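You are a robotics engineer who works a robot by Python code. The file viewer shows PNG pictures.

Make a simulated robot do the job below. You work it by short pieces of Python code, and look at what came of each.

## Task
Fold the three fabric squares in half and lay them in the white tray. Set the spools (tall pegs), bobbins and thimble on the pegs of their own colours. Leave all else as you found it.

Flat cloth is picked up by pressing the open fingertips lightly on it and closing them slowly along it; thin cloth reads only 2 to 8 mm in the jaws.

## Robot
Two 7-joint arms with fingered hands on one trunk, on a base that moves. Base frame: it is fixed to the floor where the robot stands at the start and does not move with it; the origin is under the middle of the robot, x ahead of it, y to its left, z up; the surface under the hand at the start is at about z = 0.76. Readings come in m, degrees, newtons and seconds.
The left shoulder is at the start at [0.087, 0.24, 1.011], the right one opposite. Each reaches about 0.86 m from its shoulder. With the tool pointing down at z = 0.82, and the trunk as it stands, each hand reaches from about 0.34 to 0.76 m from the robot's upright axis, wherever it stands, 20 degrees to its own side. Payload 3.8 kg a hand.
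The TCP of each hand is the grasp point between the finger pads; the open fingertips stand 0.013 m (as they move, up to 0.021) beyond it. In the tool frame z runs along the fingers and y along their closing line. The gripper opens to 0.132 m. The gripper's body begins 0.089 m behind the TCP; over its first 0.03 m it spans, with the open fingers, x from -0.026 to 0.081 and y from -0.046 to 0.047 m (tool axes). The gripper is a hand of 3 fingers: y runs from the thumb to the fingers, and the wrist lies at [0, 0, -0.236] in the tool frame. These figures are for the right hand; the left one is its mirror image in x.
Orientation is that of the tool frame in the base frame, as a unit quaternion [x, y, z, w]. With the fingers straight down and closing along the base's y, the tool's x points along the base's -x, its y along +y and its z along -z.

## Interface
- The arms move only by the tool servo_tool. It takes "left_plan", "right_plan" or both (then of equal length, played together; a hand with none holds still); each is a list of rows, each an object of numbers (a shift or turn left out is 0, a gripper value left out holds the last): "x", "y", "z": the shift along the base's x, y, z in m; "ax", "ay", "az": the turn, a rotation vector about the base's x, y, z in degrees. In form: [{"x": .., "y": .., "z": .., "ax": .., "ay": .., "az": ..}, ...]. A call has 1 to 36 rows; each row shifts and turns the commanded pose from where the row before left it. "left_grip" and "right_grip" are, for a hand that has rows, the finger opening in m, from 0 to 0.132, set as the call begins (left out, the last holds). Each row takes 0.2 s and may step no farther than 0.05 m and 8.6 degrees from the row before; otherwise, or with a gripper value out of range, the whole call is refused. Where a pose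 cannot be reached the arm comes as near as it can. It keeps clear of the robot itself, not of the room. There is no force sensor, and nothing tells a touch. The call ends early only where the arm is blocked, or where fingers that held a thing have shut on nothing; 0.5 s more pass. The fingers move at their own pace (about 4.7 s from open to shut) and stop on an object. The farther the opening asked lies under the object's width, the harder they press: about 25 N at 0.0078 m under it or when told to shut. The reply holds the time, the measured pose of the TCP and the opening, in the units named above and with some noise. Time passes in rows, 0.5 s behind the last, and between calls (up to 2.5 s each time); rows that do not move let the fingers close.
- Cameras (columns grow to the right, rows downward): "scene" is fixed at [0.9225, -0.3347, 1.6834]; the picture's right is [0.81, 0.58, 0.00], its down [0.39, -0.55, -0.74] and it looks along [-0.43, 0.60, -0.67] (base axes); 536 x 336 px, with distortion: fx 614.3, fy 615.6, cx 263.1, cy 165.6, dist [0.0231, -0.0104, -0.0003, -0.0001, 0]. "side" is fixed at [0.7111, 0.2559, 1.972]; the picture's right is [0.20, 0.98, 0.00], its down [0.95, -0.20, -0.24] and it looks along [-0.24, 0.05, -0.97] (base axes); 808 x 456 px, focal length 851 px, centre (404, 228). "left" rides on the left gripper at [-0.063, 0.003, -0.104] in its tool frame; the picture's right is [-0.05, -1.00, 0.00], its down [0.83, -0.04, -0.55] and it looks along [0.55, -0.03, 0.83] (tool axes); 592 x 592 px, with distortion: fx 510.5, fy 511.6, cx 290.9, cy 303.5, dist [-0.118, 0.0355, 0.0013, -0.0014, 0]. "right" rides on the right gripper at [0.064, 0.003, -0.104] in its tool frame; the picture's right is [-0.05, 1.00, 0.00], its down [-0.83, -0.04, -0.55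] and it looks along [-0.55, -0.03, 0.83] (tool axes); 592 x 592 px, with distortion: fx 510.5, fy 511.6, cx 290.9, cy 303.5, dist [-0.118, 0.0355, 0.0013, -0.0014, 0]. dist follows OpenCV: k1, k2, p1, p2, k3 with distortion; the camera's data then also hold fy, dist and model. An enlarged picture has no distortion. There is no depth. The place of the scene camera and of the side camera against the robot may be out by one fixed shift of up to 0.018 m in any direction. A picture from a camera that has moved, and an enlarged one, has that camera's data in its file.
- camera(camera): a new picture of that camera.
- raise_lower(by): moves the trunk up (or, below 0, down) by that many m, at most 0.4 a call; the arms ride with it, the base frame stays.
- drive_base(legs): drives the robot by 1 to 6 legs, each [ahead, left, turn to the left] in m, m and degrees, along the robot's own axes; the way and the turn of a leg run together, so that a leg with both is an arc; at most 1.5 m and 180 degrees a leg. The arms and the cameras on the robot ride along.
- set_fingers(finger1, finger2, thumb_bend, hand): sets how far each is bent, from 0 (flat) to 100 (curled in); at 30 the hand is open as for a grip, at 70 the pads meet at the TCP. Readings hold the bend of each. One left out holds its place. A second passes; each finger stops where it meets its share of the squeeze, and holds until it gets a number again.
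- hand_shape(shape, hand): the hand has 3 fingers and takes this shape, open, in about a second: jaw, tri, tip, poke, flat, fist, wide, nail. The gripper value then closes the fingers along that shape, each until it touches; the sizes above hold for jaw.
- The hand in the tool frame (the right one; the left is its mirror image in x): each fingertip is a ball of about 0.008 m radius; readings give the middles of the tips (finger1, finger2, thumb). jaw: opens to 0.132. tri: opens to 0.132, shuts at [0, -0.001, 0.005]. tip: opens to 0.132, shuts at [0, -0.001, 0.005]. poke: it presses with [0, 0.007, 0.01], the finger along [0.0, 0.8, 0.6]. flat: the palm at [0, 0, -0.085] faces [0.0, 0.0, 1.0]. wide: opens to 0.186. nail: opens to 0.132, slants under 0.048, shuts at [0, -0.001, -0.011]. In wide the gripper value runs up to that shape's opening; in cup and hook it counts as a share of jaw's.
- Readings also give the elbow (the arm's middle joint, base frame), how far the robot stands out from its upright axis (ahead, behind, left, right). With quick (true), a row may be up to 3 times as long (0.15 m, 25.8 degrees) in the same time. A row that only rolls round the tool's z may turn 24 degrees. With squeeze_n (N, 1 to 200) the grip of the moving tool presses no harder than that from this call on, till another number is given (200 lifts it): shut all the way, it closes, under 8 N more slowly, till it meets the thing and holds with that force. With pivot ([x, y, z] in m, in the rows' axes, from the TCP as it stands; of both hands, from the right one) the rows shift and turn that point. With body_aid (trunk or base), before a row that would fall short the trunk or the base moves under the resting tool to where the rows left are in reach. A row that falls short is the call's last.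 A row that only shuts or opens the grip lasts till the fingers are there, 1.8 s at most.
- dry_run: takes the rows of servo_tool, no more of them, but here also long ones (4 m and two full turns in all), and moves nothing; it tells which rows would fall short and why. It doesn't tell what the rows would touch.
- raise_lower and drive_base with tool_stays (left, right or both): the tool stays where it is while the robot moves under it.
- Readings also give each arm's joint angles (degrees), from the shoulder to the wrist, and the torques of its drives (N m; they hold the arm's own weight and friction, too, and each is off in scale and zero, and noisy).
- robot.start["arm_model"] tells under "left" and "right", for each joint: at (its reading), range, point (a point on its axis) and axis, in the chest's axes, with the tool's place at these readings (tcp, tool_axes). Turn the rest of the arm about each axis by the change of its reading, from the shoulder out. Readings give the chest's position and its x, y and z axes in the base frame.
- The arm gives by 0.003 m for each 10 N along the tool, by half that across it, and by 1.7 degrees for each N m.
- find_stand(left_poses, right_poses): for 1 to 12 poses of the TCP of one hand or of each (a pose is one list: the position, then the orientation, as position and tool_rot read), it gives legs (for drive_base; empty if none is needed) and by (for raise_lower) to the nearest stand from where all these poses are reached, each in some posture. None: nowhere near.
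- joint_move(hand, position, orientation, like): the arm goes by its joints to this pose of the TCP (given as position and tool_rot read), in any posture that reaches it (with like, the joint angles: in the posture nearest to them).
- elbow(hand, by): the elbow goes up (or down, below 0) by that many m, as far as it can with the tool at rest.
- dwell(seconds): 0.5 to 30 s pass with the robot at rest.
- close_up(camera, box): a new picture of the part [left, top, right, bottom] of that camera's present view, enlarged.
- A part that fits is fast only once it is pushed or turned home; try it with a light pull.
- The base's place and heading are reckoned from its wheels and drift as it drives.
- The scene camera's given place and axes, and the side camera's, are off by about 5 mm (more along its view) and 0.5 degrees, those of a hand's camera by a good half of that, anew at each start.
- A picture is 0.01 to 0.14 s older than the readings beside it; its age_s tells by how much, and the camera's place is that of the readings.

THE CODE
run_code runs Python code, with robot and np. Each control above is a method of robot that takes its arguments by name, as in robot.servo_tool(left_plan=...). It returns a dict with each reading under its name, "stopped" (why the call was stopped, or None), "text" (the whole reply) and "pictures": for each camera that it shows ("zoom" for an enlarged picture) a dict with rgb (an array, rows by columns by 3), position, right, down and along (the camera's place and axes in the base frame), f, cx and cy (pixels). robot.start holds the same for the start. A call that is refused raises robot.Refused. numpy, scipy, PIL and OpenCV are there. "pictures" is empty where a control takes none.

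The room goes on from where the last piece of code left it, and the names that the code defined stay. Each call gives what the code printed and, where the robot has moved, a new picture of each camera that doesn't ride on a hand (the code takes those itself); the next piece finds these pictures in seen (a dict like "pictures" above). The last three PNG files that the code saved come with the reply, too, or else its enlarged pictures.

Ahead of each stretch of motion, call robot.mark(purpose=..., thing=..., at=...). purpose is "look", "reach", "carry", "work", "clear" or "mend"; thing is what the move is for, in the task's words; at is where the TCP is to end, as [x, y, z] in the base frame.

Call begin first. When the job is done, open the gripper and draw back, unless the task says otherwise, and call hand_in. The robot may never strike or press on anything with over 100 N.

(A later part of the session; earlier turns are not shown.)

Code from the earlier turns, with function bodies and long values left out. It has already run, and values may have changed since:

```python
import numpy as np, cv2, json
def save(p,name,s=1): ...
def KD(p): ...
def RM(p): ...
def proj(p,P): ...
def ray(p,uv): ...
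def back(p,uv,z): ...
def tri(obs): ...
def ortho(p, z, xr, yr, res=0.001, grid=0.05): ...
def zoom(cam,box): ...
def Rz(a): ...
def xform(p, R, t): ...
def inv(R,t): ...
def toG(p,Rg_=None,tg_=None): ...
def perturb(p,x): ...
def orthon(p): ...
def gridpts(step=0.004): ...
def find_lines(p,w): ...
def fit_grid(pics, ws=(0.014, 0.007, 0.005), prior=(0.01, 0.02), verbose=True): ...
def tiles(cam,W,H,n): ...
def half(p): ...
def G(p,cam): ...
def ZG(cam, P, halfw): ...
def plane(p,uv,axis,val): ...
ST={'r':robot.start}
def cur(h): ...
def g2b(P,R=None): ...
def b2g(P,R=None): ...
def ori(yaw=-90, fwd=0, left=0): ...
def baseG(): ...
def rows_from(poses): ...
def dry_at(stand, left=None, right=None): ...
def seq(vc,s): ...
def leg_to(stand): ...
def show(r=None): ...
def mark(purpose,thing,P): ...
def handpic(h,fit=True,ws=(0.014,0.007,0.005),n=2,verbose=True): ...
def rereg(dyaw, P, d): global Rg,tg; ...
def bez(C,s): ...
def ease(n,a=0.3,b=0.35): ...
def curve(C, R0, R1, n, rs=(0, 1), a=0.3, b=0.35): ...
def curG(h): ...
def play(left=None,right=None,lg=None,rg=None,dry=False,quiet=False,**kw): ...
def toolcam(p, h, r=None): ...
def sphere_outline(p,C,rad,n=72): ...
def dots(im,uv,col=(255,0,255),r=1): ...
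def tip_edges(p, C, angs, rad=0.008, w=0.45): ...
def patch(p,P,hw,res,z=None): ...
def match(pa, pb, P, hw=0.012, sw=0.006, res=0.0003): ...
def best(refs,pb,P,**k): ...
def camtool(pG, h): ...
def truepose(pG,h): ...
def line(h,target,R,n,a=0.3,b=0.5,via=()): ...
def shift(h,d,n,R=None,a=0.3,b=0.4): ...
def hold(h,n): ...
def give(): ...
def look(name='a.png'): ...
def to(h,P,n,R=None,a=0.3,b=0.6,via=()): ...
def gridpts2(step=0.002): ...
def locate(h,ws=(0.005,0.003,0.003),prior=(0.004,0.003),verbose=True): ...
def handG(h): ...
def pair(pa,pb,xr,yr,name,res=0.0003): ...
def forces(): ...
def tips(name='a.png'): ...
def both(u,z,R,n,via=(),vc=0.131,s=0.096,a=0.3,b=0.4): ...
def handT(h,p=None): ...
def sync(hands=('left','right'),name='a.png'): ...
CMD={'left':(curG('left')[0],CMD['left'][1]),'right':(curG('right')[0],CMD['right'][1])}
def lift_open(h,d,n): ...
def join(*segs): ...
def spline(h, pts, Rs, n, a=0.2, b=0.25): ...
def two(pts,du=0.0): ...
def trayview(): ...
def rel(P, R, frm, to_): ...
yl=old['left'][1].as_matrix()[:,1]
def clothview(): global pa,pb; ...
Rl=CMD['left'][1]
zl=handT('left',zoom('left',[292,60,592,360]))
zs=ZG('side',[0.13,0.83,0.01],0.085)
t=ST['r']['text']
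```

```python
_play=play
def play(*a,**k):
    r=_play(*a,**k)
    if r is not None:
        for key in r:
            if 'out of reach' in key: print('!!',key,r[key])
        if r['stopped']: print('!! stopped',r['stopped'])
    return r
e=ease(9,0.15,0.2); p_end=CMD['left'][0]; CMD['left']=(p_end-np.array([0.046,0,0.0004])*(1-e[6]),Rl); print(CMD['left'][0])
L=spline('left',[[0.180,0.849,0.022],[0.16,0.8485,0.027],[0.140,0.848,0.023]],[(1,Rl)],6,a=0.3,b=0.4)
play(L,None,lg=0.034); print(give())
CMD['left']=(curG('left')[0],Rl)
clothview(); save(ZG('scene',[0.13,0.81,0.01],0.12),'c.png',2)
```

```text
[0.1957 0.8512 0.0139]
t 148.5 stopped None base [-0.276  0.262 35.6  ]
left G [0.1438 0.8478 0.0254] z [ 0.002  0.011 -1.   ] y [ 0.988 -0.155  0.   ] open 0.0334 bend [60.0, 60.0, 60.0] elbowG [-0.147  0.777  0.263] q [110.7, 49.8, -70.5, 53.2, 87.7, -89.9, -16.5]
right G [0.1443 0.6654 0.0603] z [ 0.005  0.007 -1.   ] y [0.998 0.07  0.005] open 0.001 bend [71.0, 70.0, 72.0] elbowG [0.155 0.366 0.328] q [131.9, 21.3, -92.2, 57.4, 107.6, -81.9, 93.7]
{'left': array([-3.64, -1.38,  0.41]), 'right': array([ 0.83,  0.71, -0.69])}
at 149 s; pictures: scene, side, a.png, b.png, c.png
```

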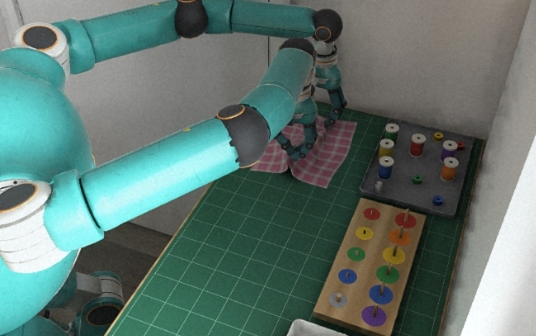

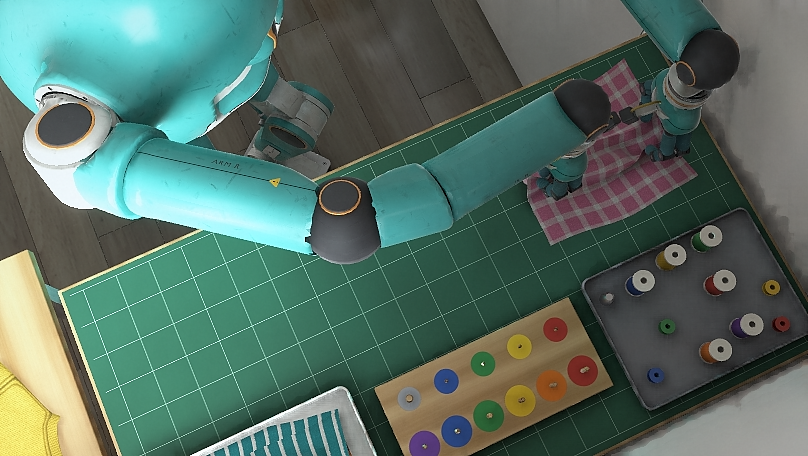

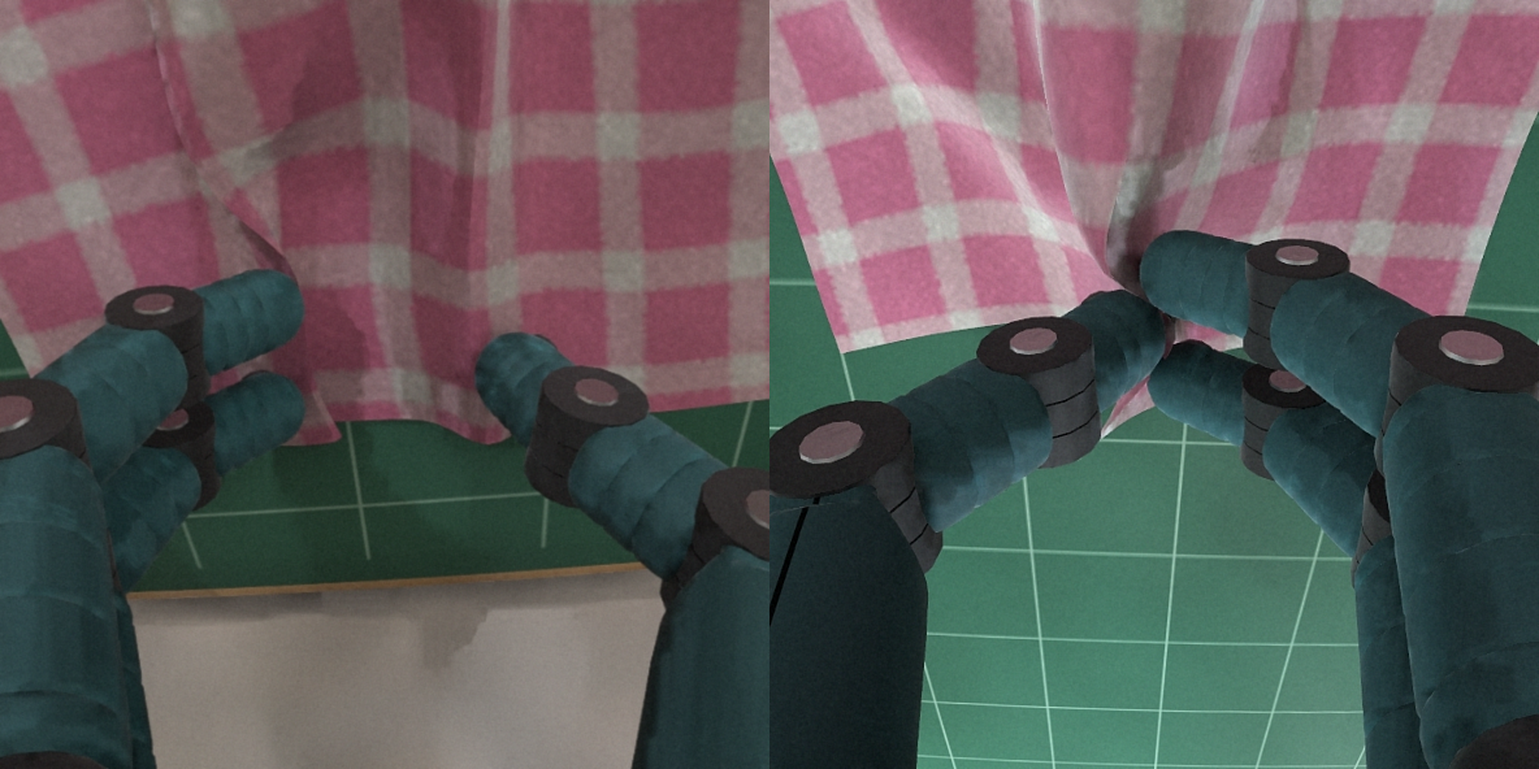

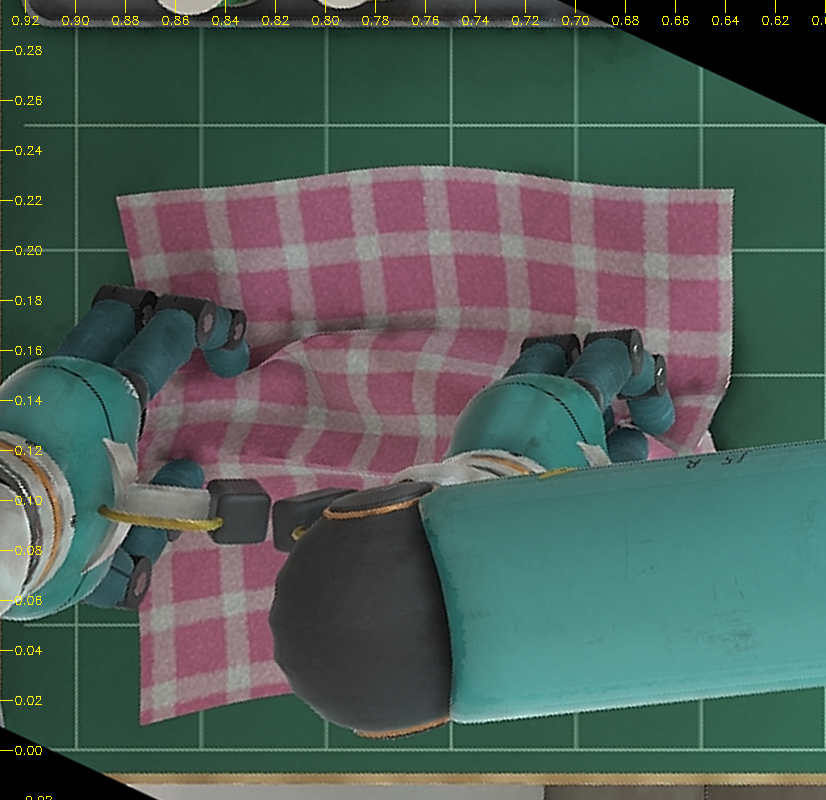

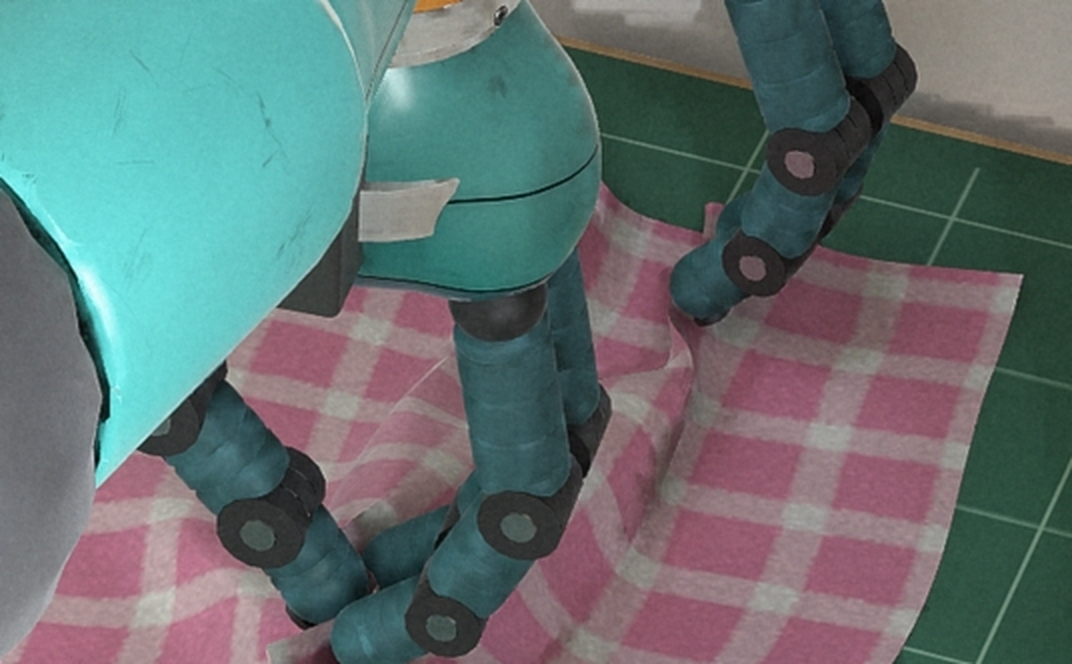

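```python
play(shift('left',[0.003,0,0.015],3),None); print(give())
clothview(); save(ZG('scene',[0.13,0.81,0.01],0.12),'c.png',2)
```

```text
t 149.4 stopped None base [-0.276  0.262 35.6  ]
left G [0.1469 0.8483 0.0406] z [ 0.002  0.008 -1.   ] y [ 0.988 -0.154  0.   ] open 0.0334 bend [60.0, 60.0, 60.0] elbowG [-0.143  0.774  0.27 ] q [112.2, 49.4, -70.1, 51.7, 87.8, -91.5, -17.2]
right G [0.1442 0.6655 0.0603] z [ 0.005  0.007 -1.   ] y [0.998 0.07  0.005] open 0.001 bend [71.0, 70.0, 72.0] elbowG [0.155 0.366 0.328] q [131.9, 21.3, -92.2, 57.4, 107.6, -81.9, 93.7]
{'left': array([0.09, 0.55, 0.2 ]), 'right': array([ 0.74,  0.73, -0.69])}
at 149 s; pictures: scene, side, a.png, b.png, c.png
```

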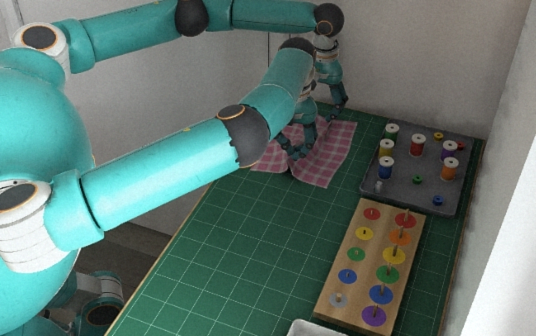

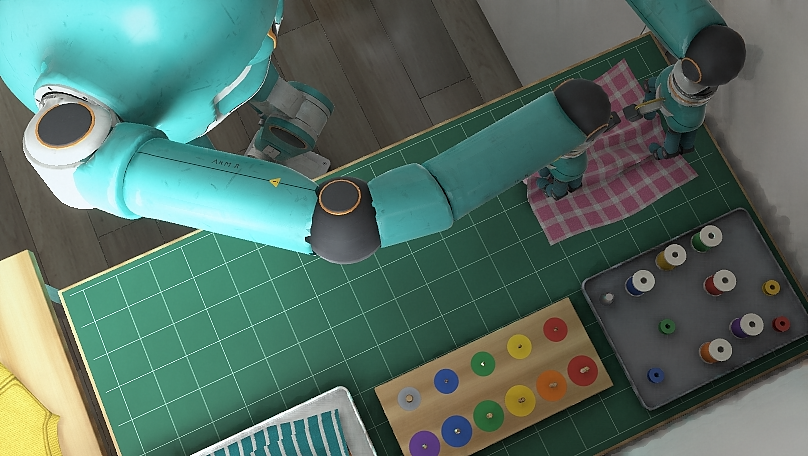

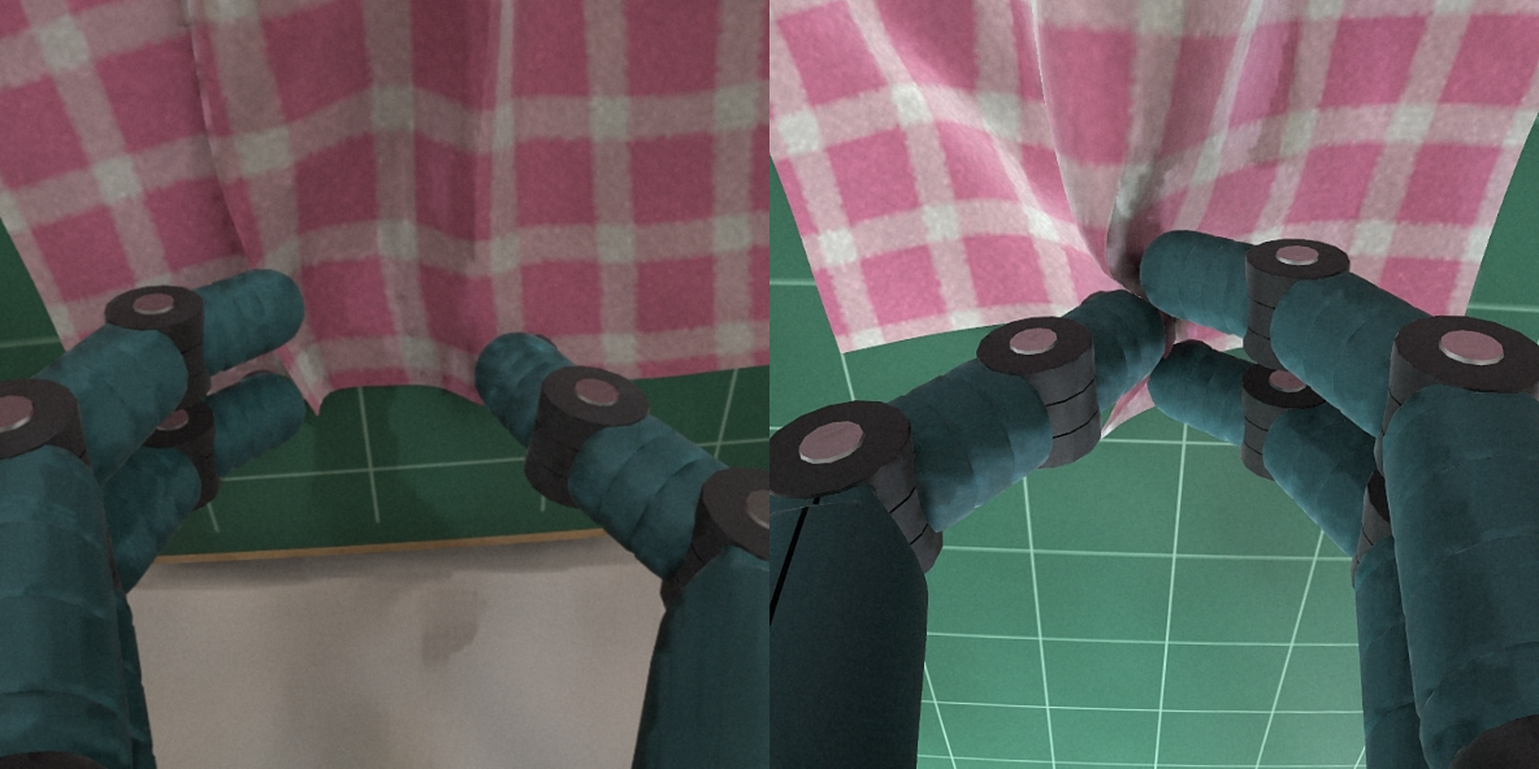

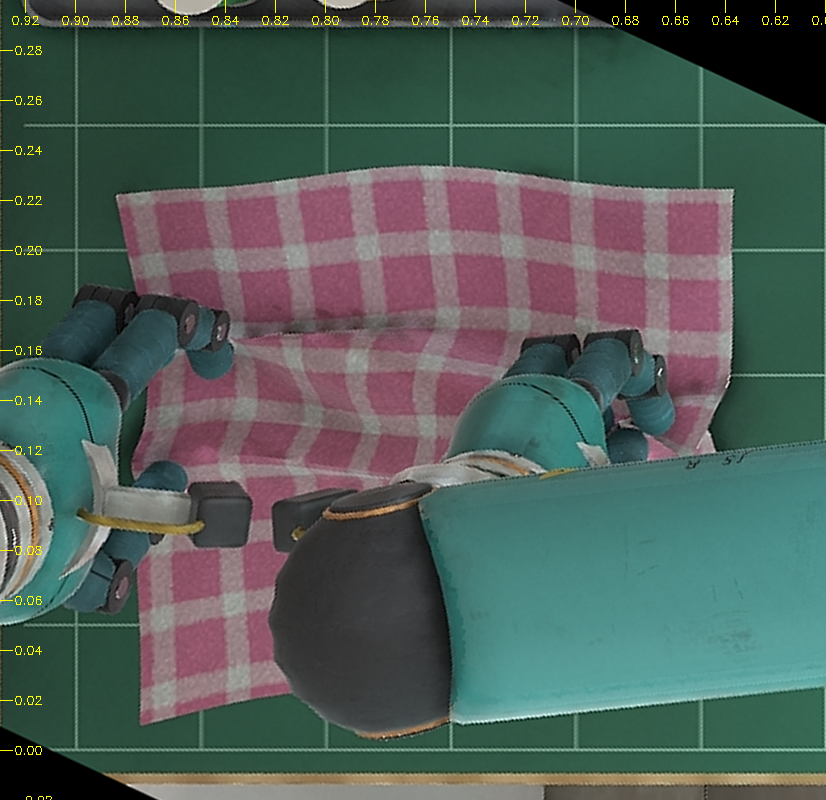

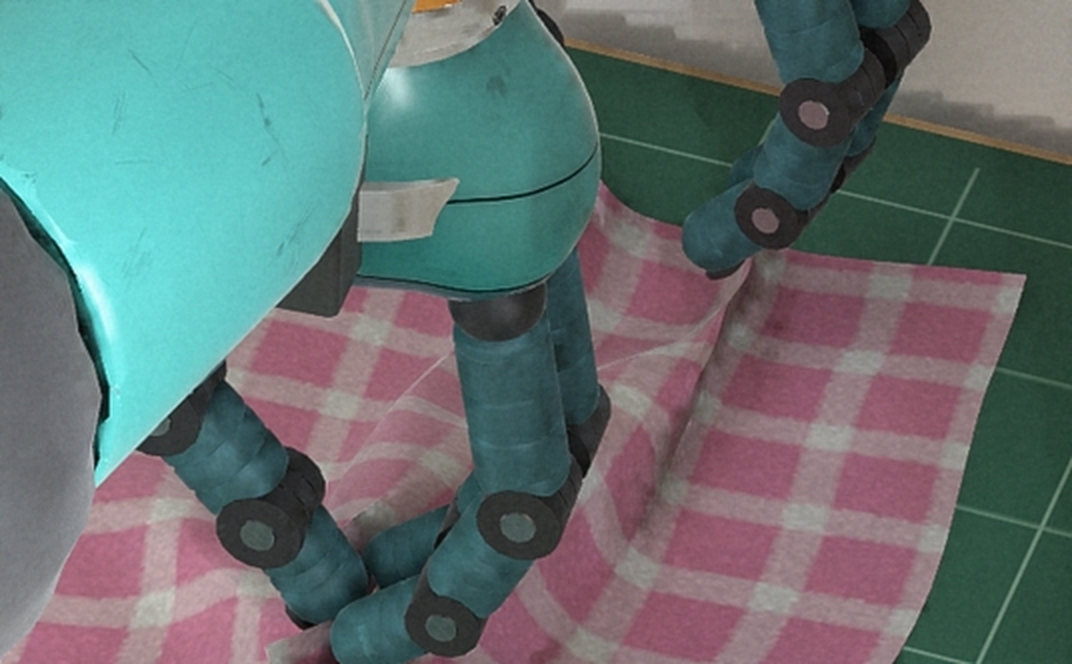

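```python
mark('work','pink fabric square',[0.142,0.848,0.012])
L=line('left',[0.1365,0.848,0.0120],Rl,6,a=0.2,b=0.6,via=[[0.1365,0.848,0.03]])
play(L,None,lg=0.029); print(give())
clothview(); save(ZG('scene',[0.13,0.81,0.01],0.12),'c.png',2)
```

```text
t 151.1 stopped None base [-0.276  0.262 35.6  ]
left G [0.1443 0.8496 0.016 ] z [ 0.004  0.012 -1.   ] y [ 0.988 -0.155  0.002] open 0.0299 bend [62.0, 62.0, 61.0] elbowG [-0.146  0.776  0.257] q [109.6, 49.2, -69.9, 52.3, 86.8, -89.2, -17.1]
right G [0.144  0.6652 0.0605] z [ 0.005  0.007 -1.   ] y [0.998 0.07  0.005] open 0.001 bend [71.0, 70.0, 72.0] elbowG [0.155 0.366 0.328] q [131.9, 21.3, -92.2, 57.4, 107.6, -81.9, 93.7]
{'left': array([0.37, 0.46, 2.01]), 'right': array([ 0.57,  0.46, -0.49])}
at 151 s; pictures: scene, side, a.png, b.png, c.png
```

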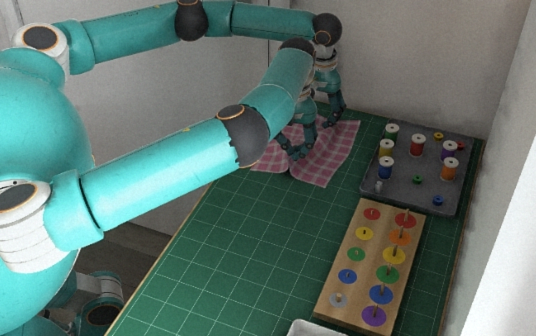

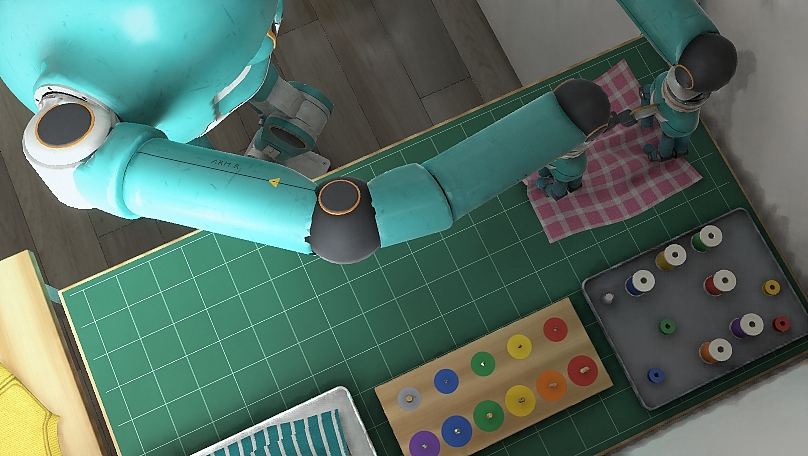

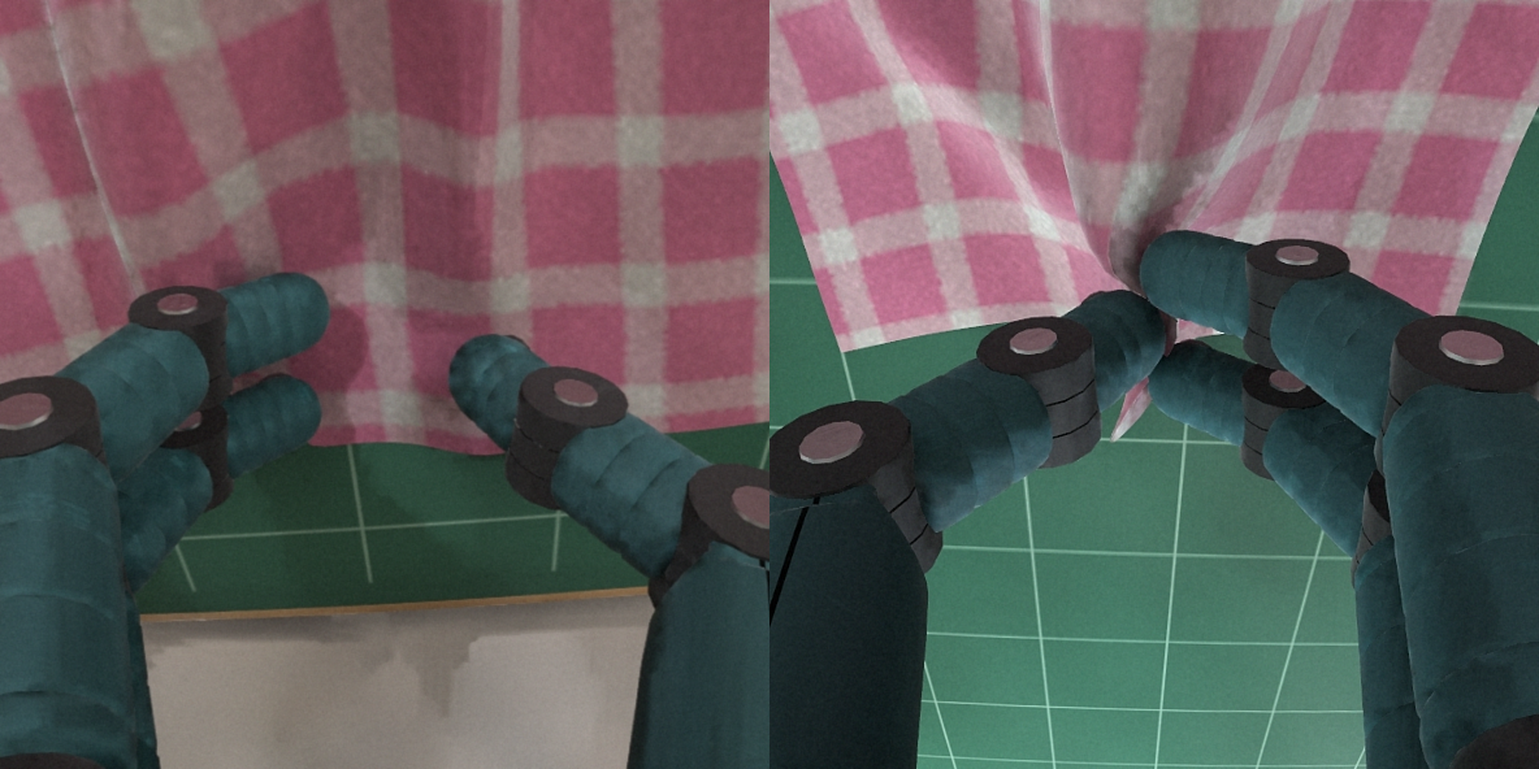

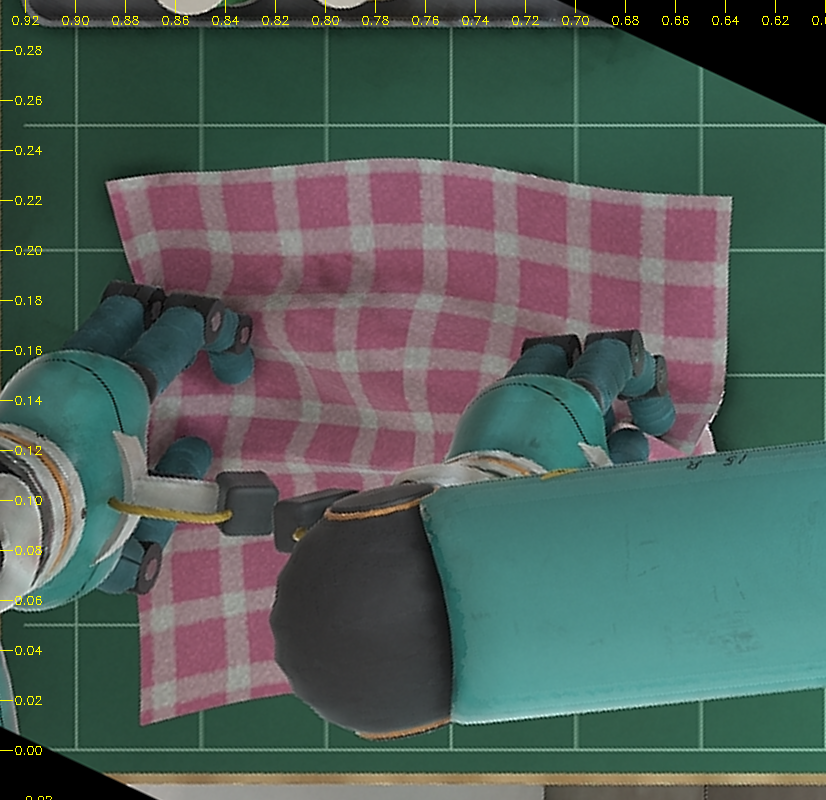

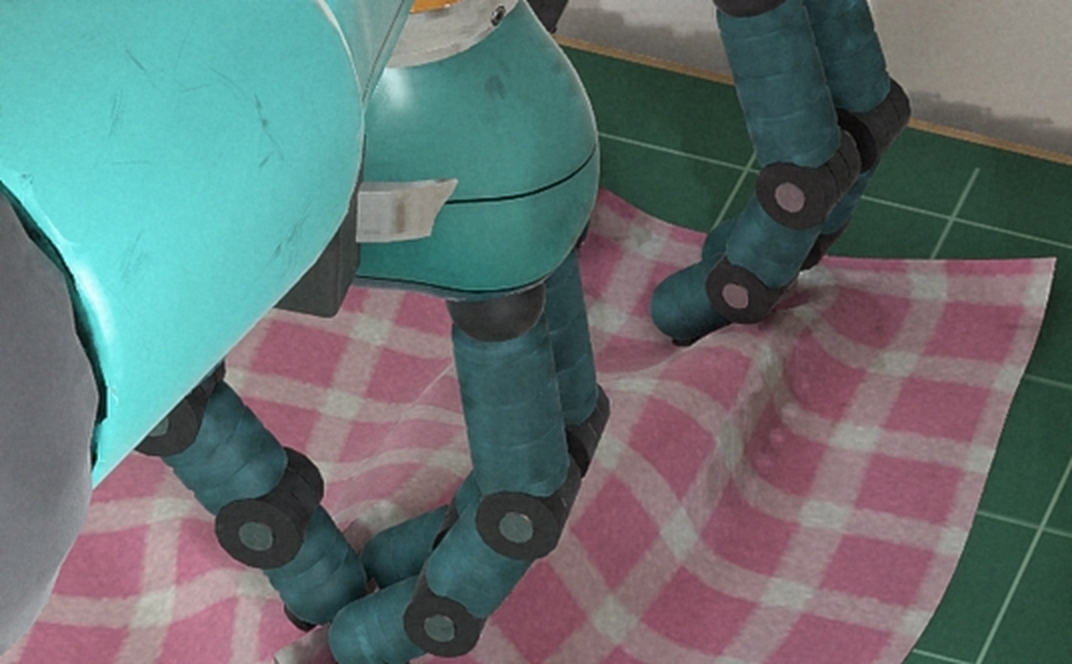

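```python
pl=CMD['left'][0]
play([(pl+yl*0.008*k,Rl) for k in (0,0.25,0.55,0.85,1,1)],None,lg=0.015,squeeze_n=7.5); print(give())
clothview(); save(zoom('left',[190,130,470,410]),'c.png',1.4)
```

```text
t 152.8 stopped None base [-0.276  0.262 35.6  ]
left G [0.1528 0.8483 0.0153] z [ 0.003  0.009 -1.   ] y [ 0.988 -0.155  0.002] open 0.014 bend [68.0, 68.0, 67.0] elbowG [-0.137  0.768  0.256] q [110.3, 47.3, -70.0, 49.2, 86.6, -89.2, -18.2]
right G [0.1442 0.6654 0.0604] z [ 0.005  0.007 -1.   ] y [0.998 0.07  0.005] open 0.001 bend [71.0, 70.0, 72.0] elbowG [0.155 0.366 0.328] q [131.9, 21.3, -92.2, 57.4, 107.6, -81.9, 93.7]
{'left': array([0.88, 0.37, 1.33]), 'right': array([ 0.72,  0.64, -0.59])}
at 153 s; pictures: scene, side, a.png, b.png, c.png
```

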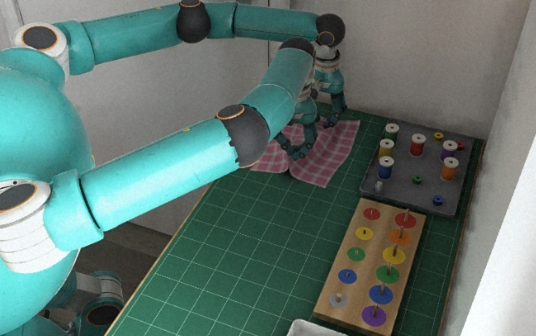

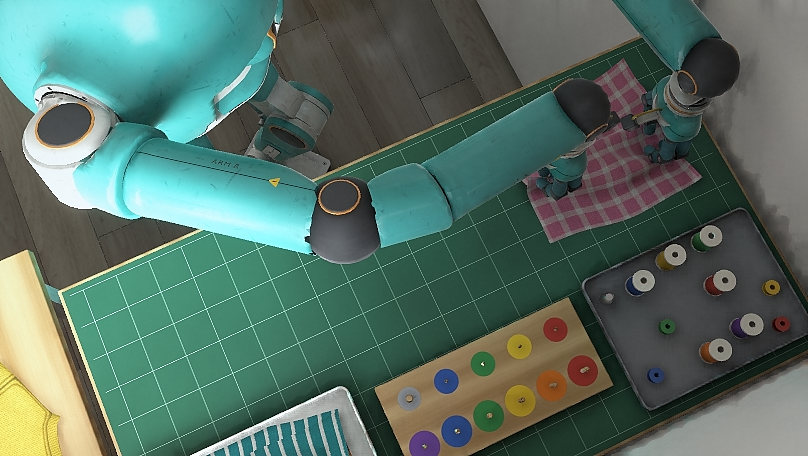

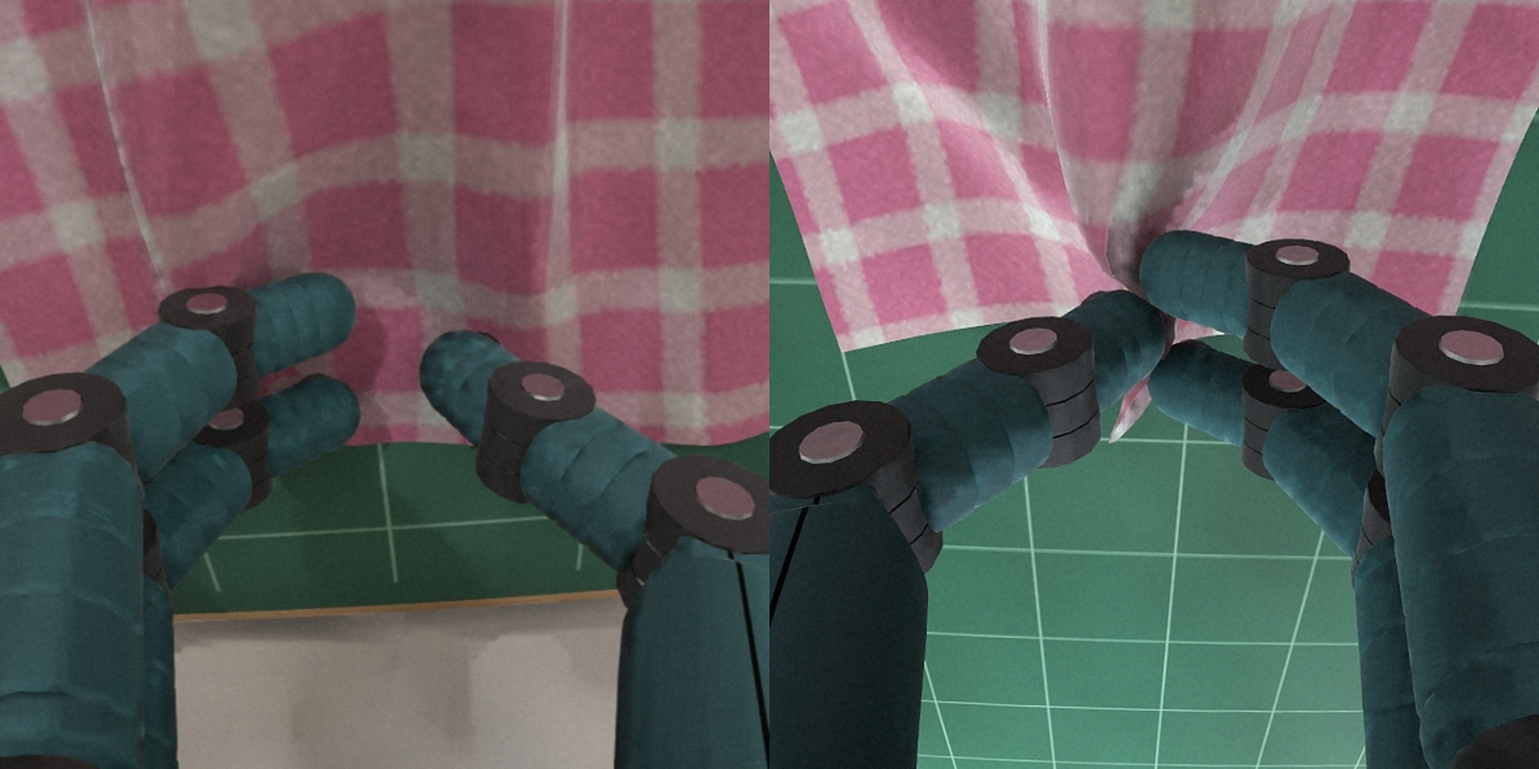

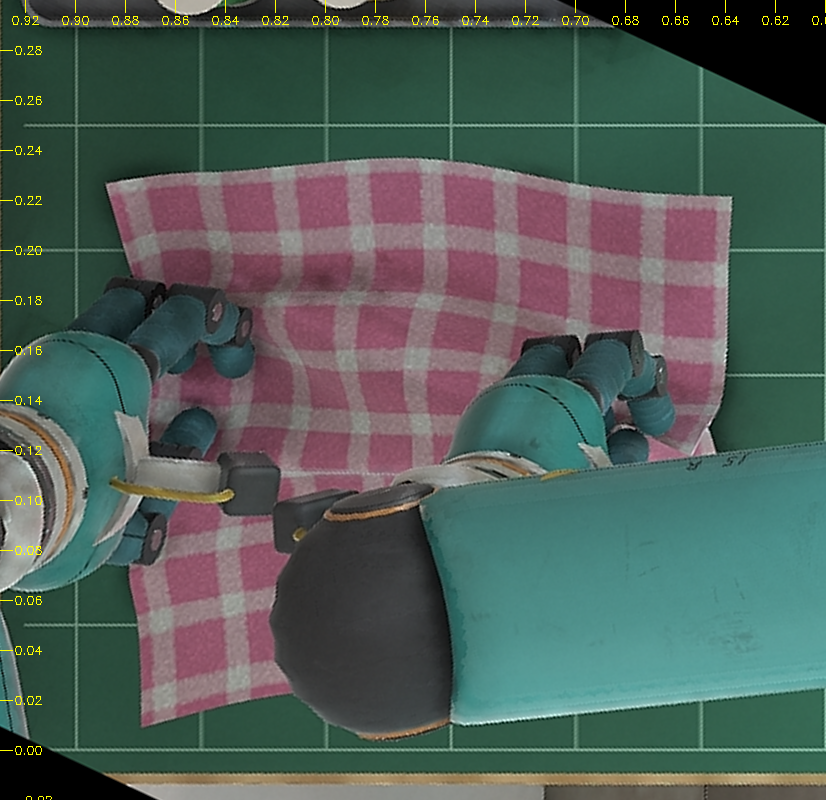

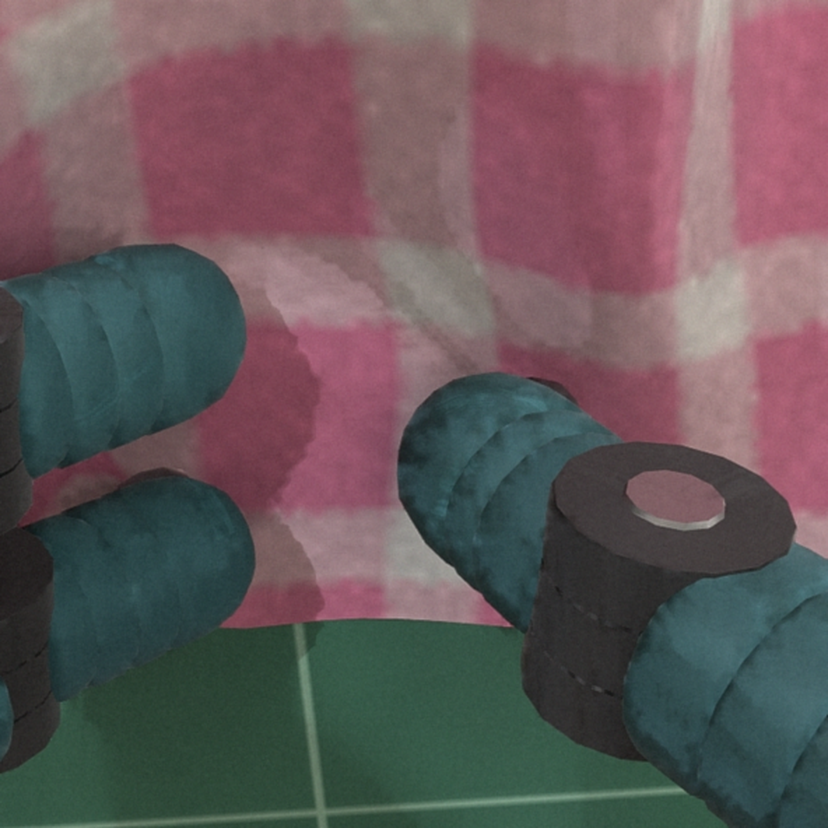

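```python
mark('mend','pink fabric square',[0.137,0.663,0.09])
pl=CMD['left'][0]; th_t=np.array([0,-0.0155,0.0045]); th=pl+Rl.apply(th_t)
def tiltL(a,du=0): 
    R=ori(-99,a,0.6); return (th+[du,0,0]-R.apply(th_t),R)
Ll=[tiltL(11*k,0.002*k) for k in ease(4,0.4,0.4)]; Ll+=[Ll[-1]]*5
pr,Rr_=CMD['right']; Lr=[(pr+np.array([-0.002,0.0,0.038])*k,Rr_) for k in ease(9,0.5,0.5)]
play(Ll,Lr,dry=True); play(Ll,Lr); print(give()); clothview(); save(ZG('scene',[0.13,0.78,0.03],0.16),'c.png',2)
```

```text
left 9 max step 0.001 3.74
right 9 max step 0.0066 0.0
every row is in reach
left fingertips at the last pose, as now bent (base frame): [[0.379, 0.69, 0.772], [0.376, 0.714, 0.773], [0.347, 0.7, 0.768]]
right fingertips at the last pose, as now bent (base frame): [[0.394, 0.533, 0.853], [0.401, 0.51, 0.852], [0.386, 0.518, 0.854]]
t 155.6 stopped None base [-0.276  0.262 35.6  ]
left G [0.1527 0.8473 0.0175] z [ 0.188  0.008 -0.982] y [ 0.971 -0.154  0.184] open 0.0162 bend [66.0, 65.0, 65.0] elbowG [-0.187  0.799  0.25 ] q [104.9, 56.7, -65.7, 65.6, 86.2, -79.6, -12.1]
right G [0.1415 0.665  0.0979] z [ 0.005  0.007 -1.   ] y [0.998 0.07  0.005] open 0.001 bend [70.0, 70.0, 72.0] elbowG [0.15  0.365 0.35 ] q [135.6, 22.0, -91.9, 56.9, 110.3, -84.7, 93.3]
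{'left': array([-0.  , -0.63,  0.69]), 'right': array([ 0.08,  0.29, -1.09])}
at 156 s; pictures: scene, side, a.png, b.png, c.png
```

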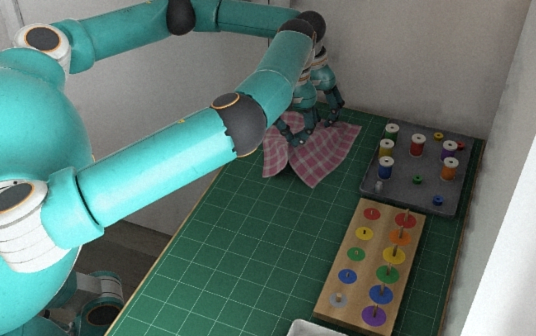

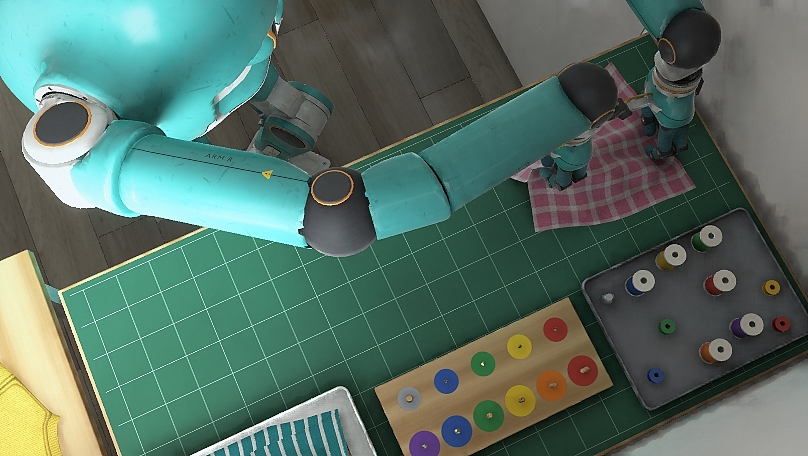

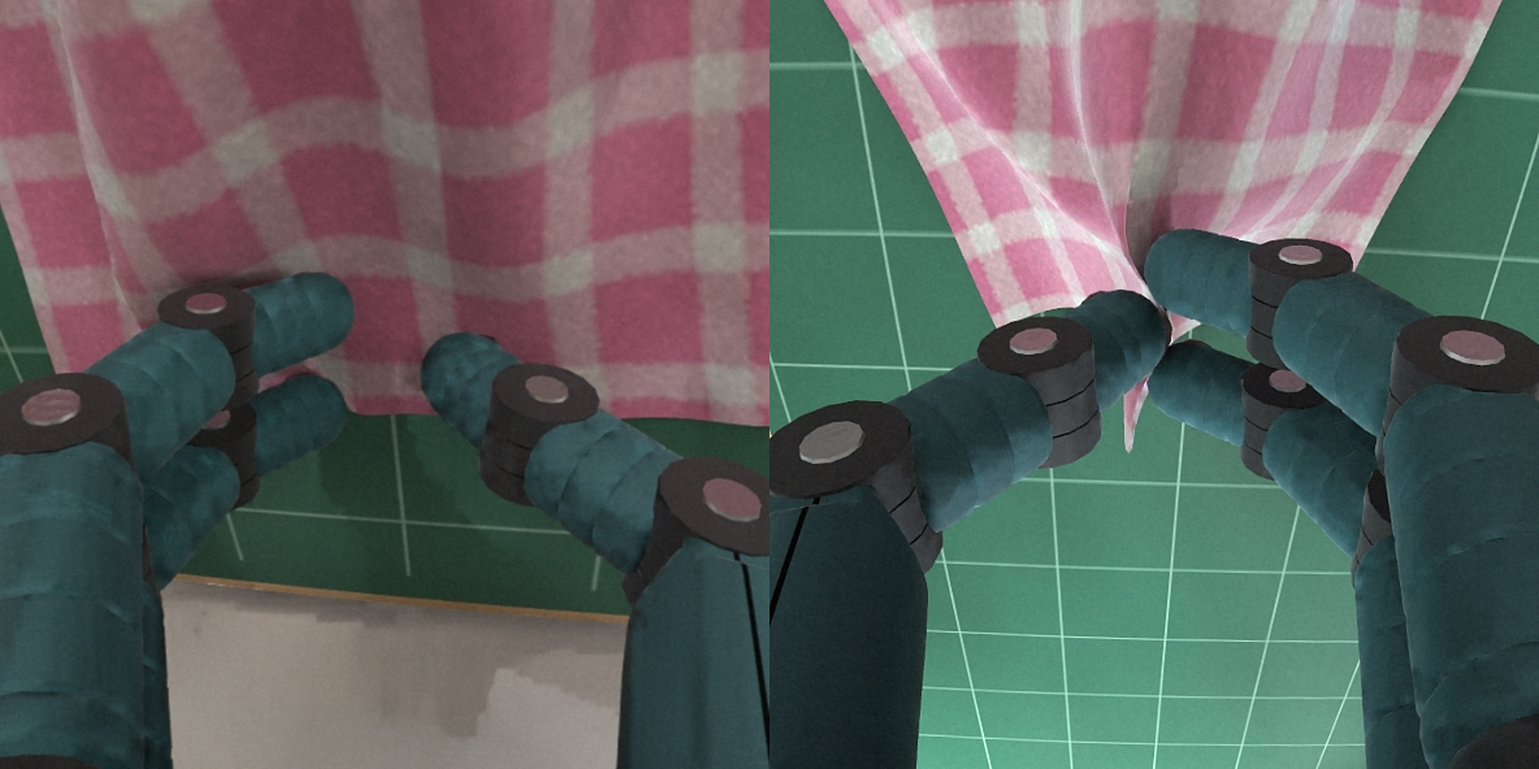

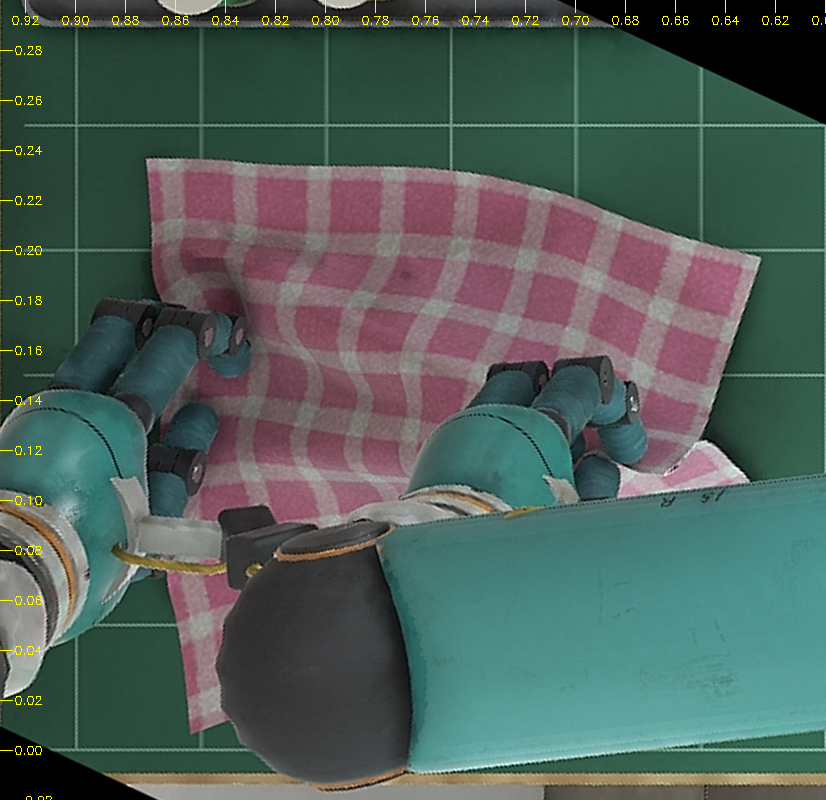

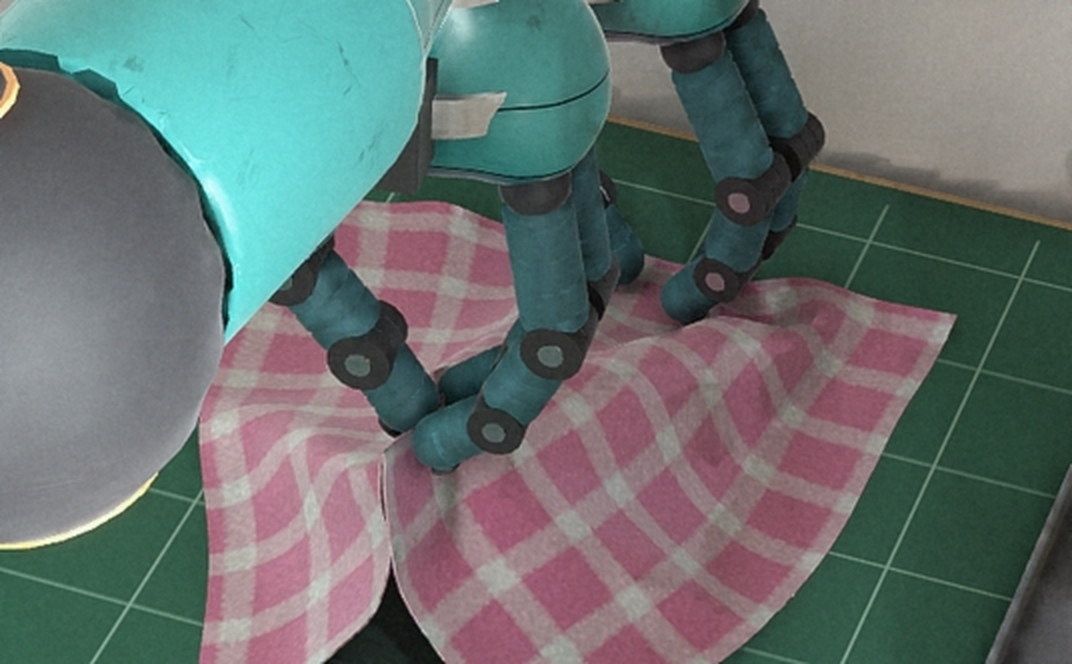

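```python
zl=handT('left'); zs=ZG('side',[0.13,0.82,0.01],0.085); save(zl,'a.png',2); save(zs,'b.png',1.6)
```

```text
at 156 s; pictures: a.png, b.png
```

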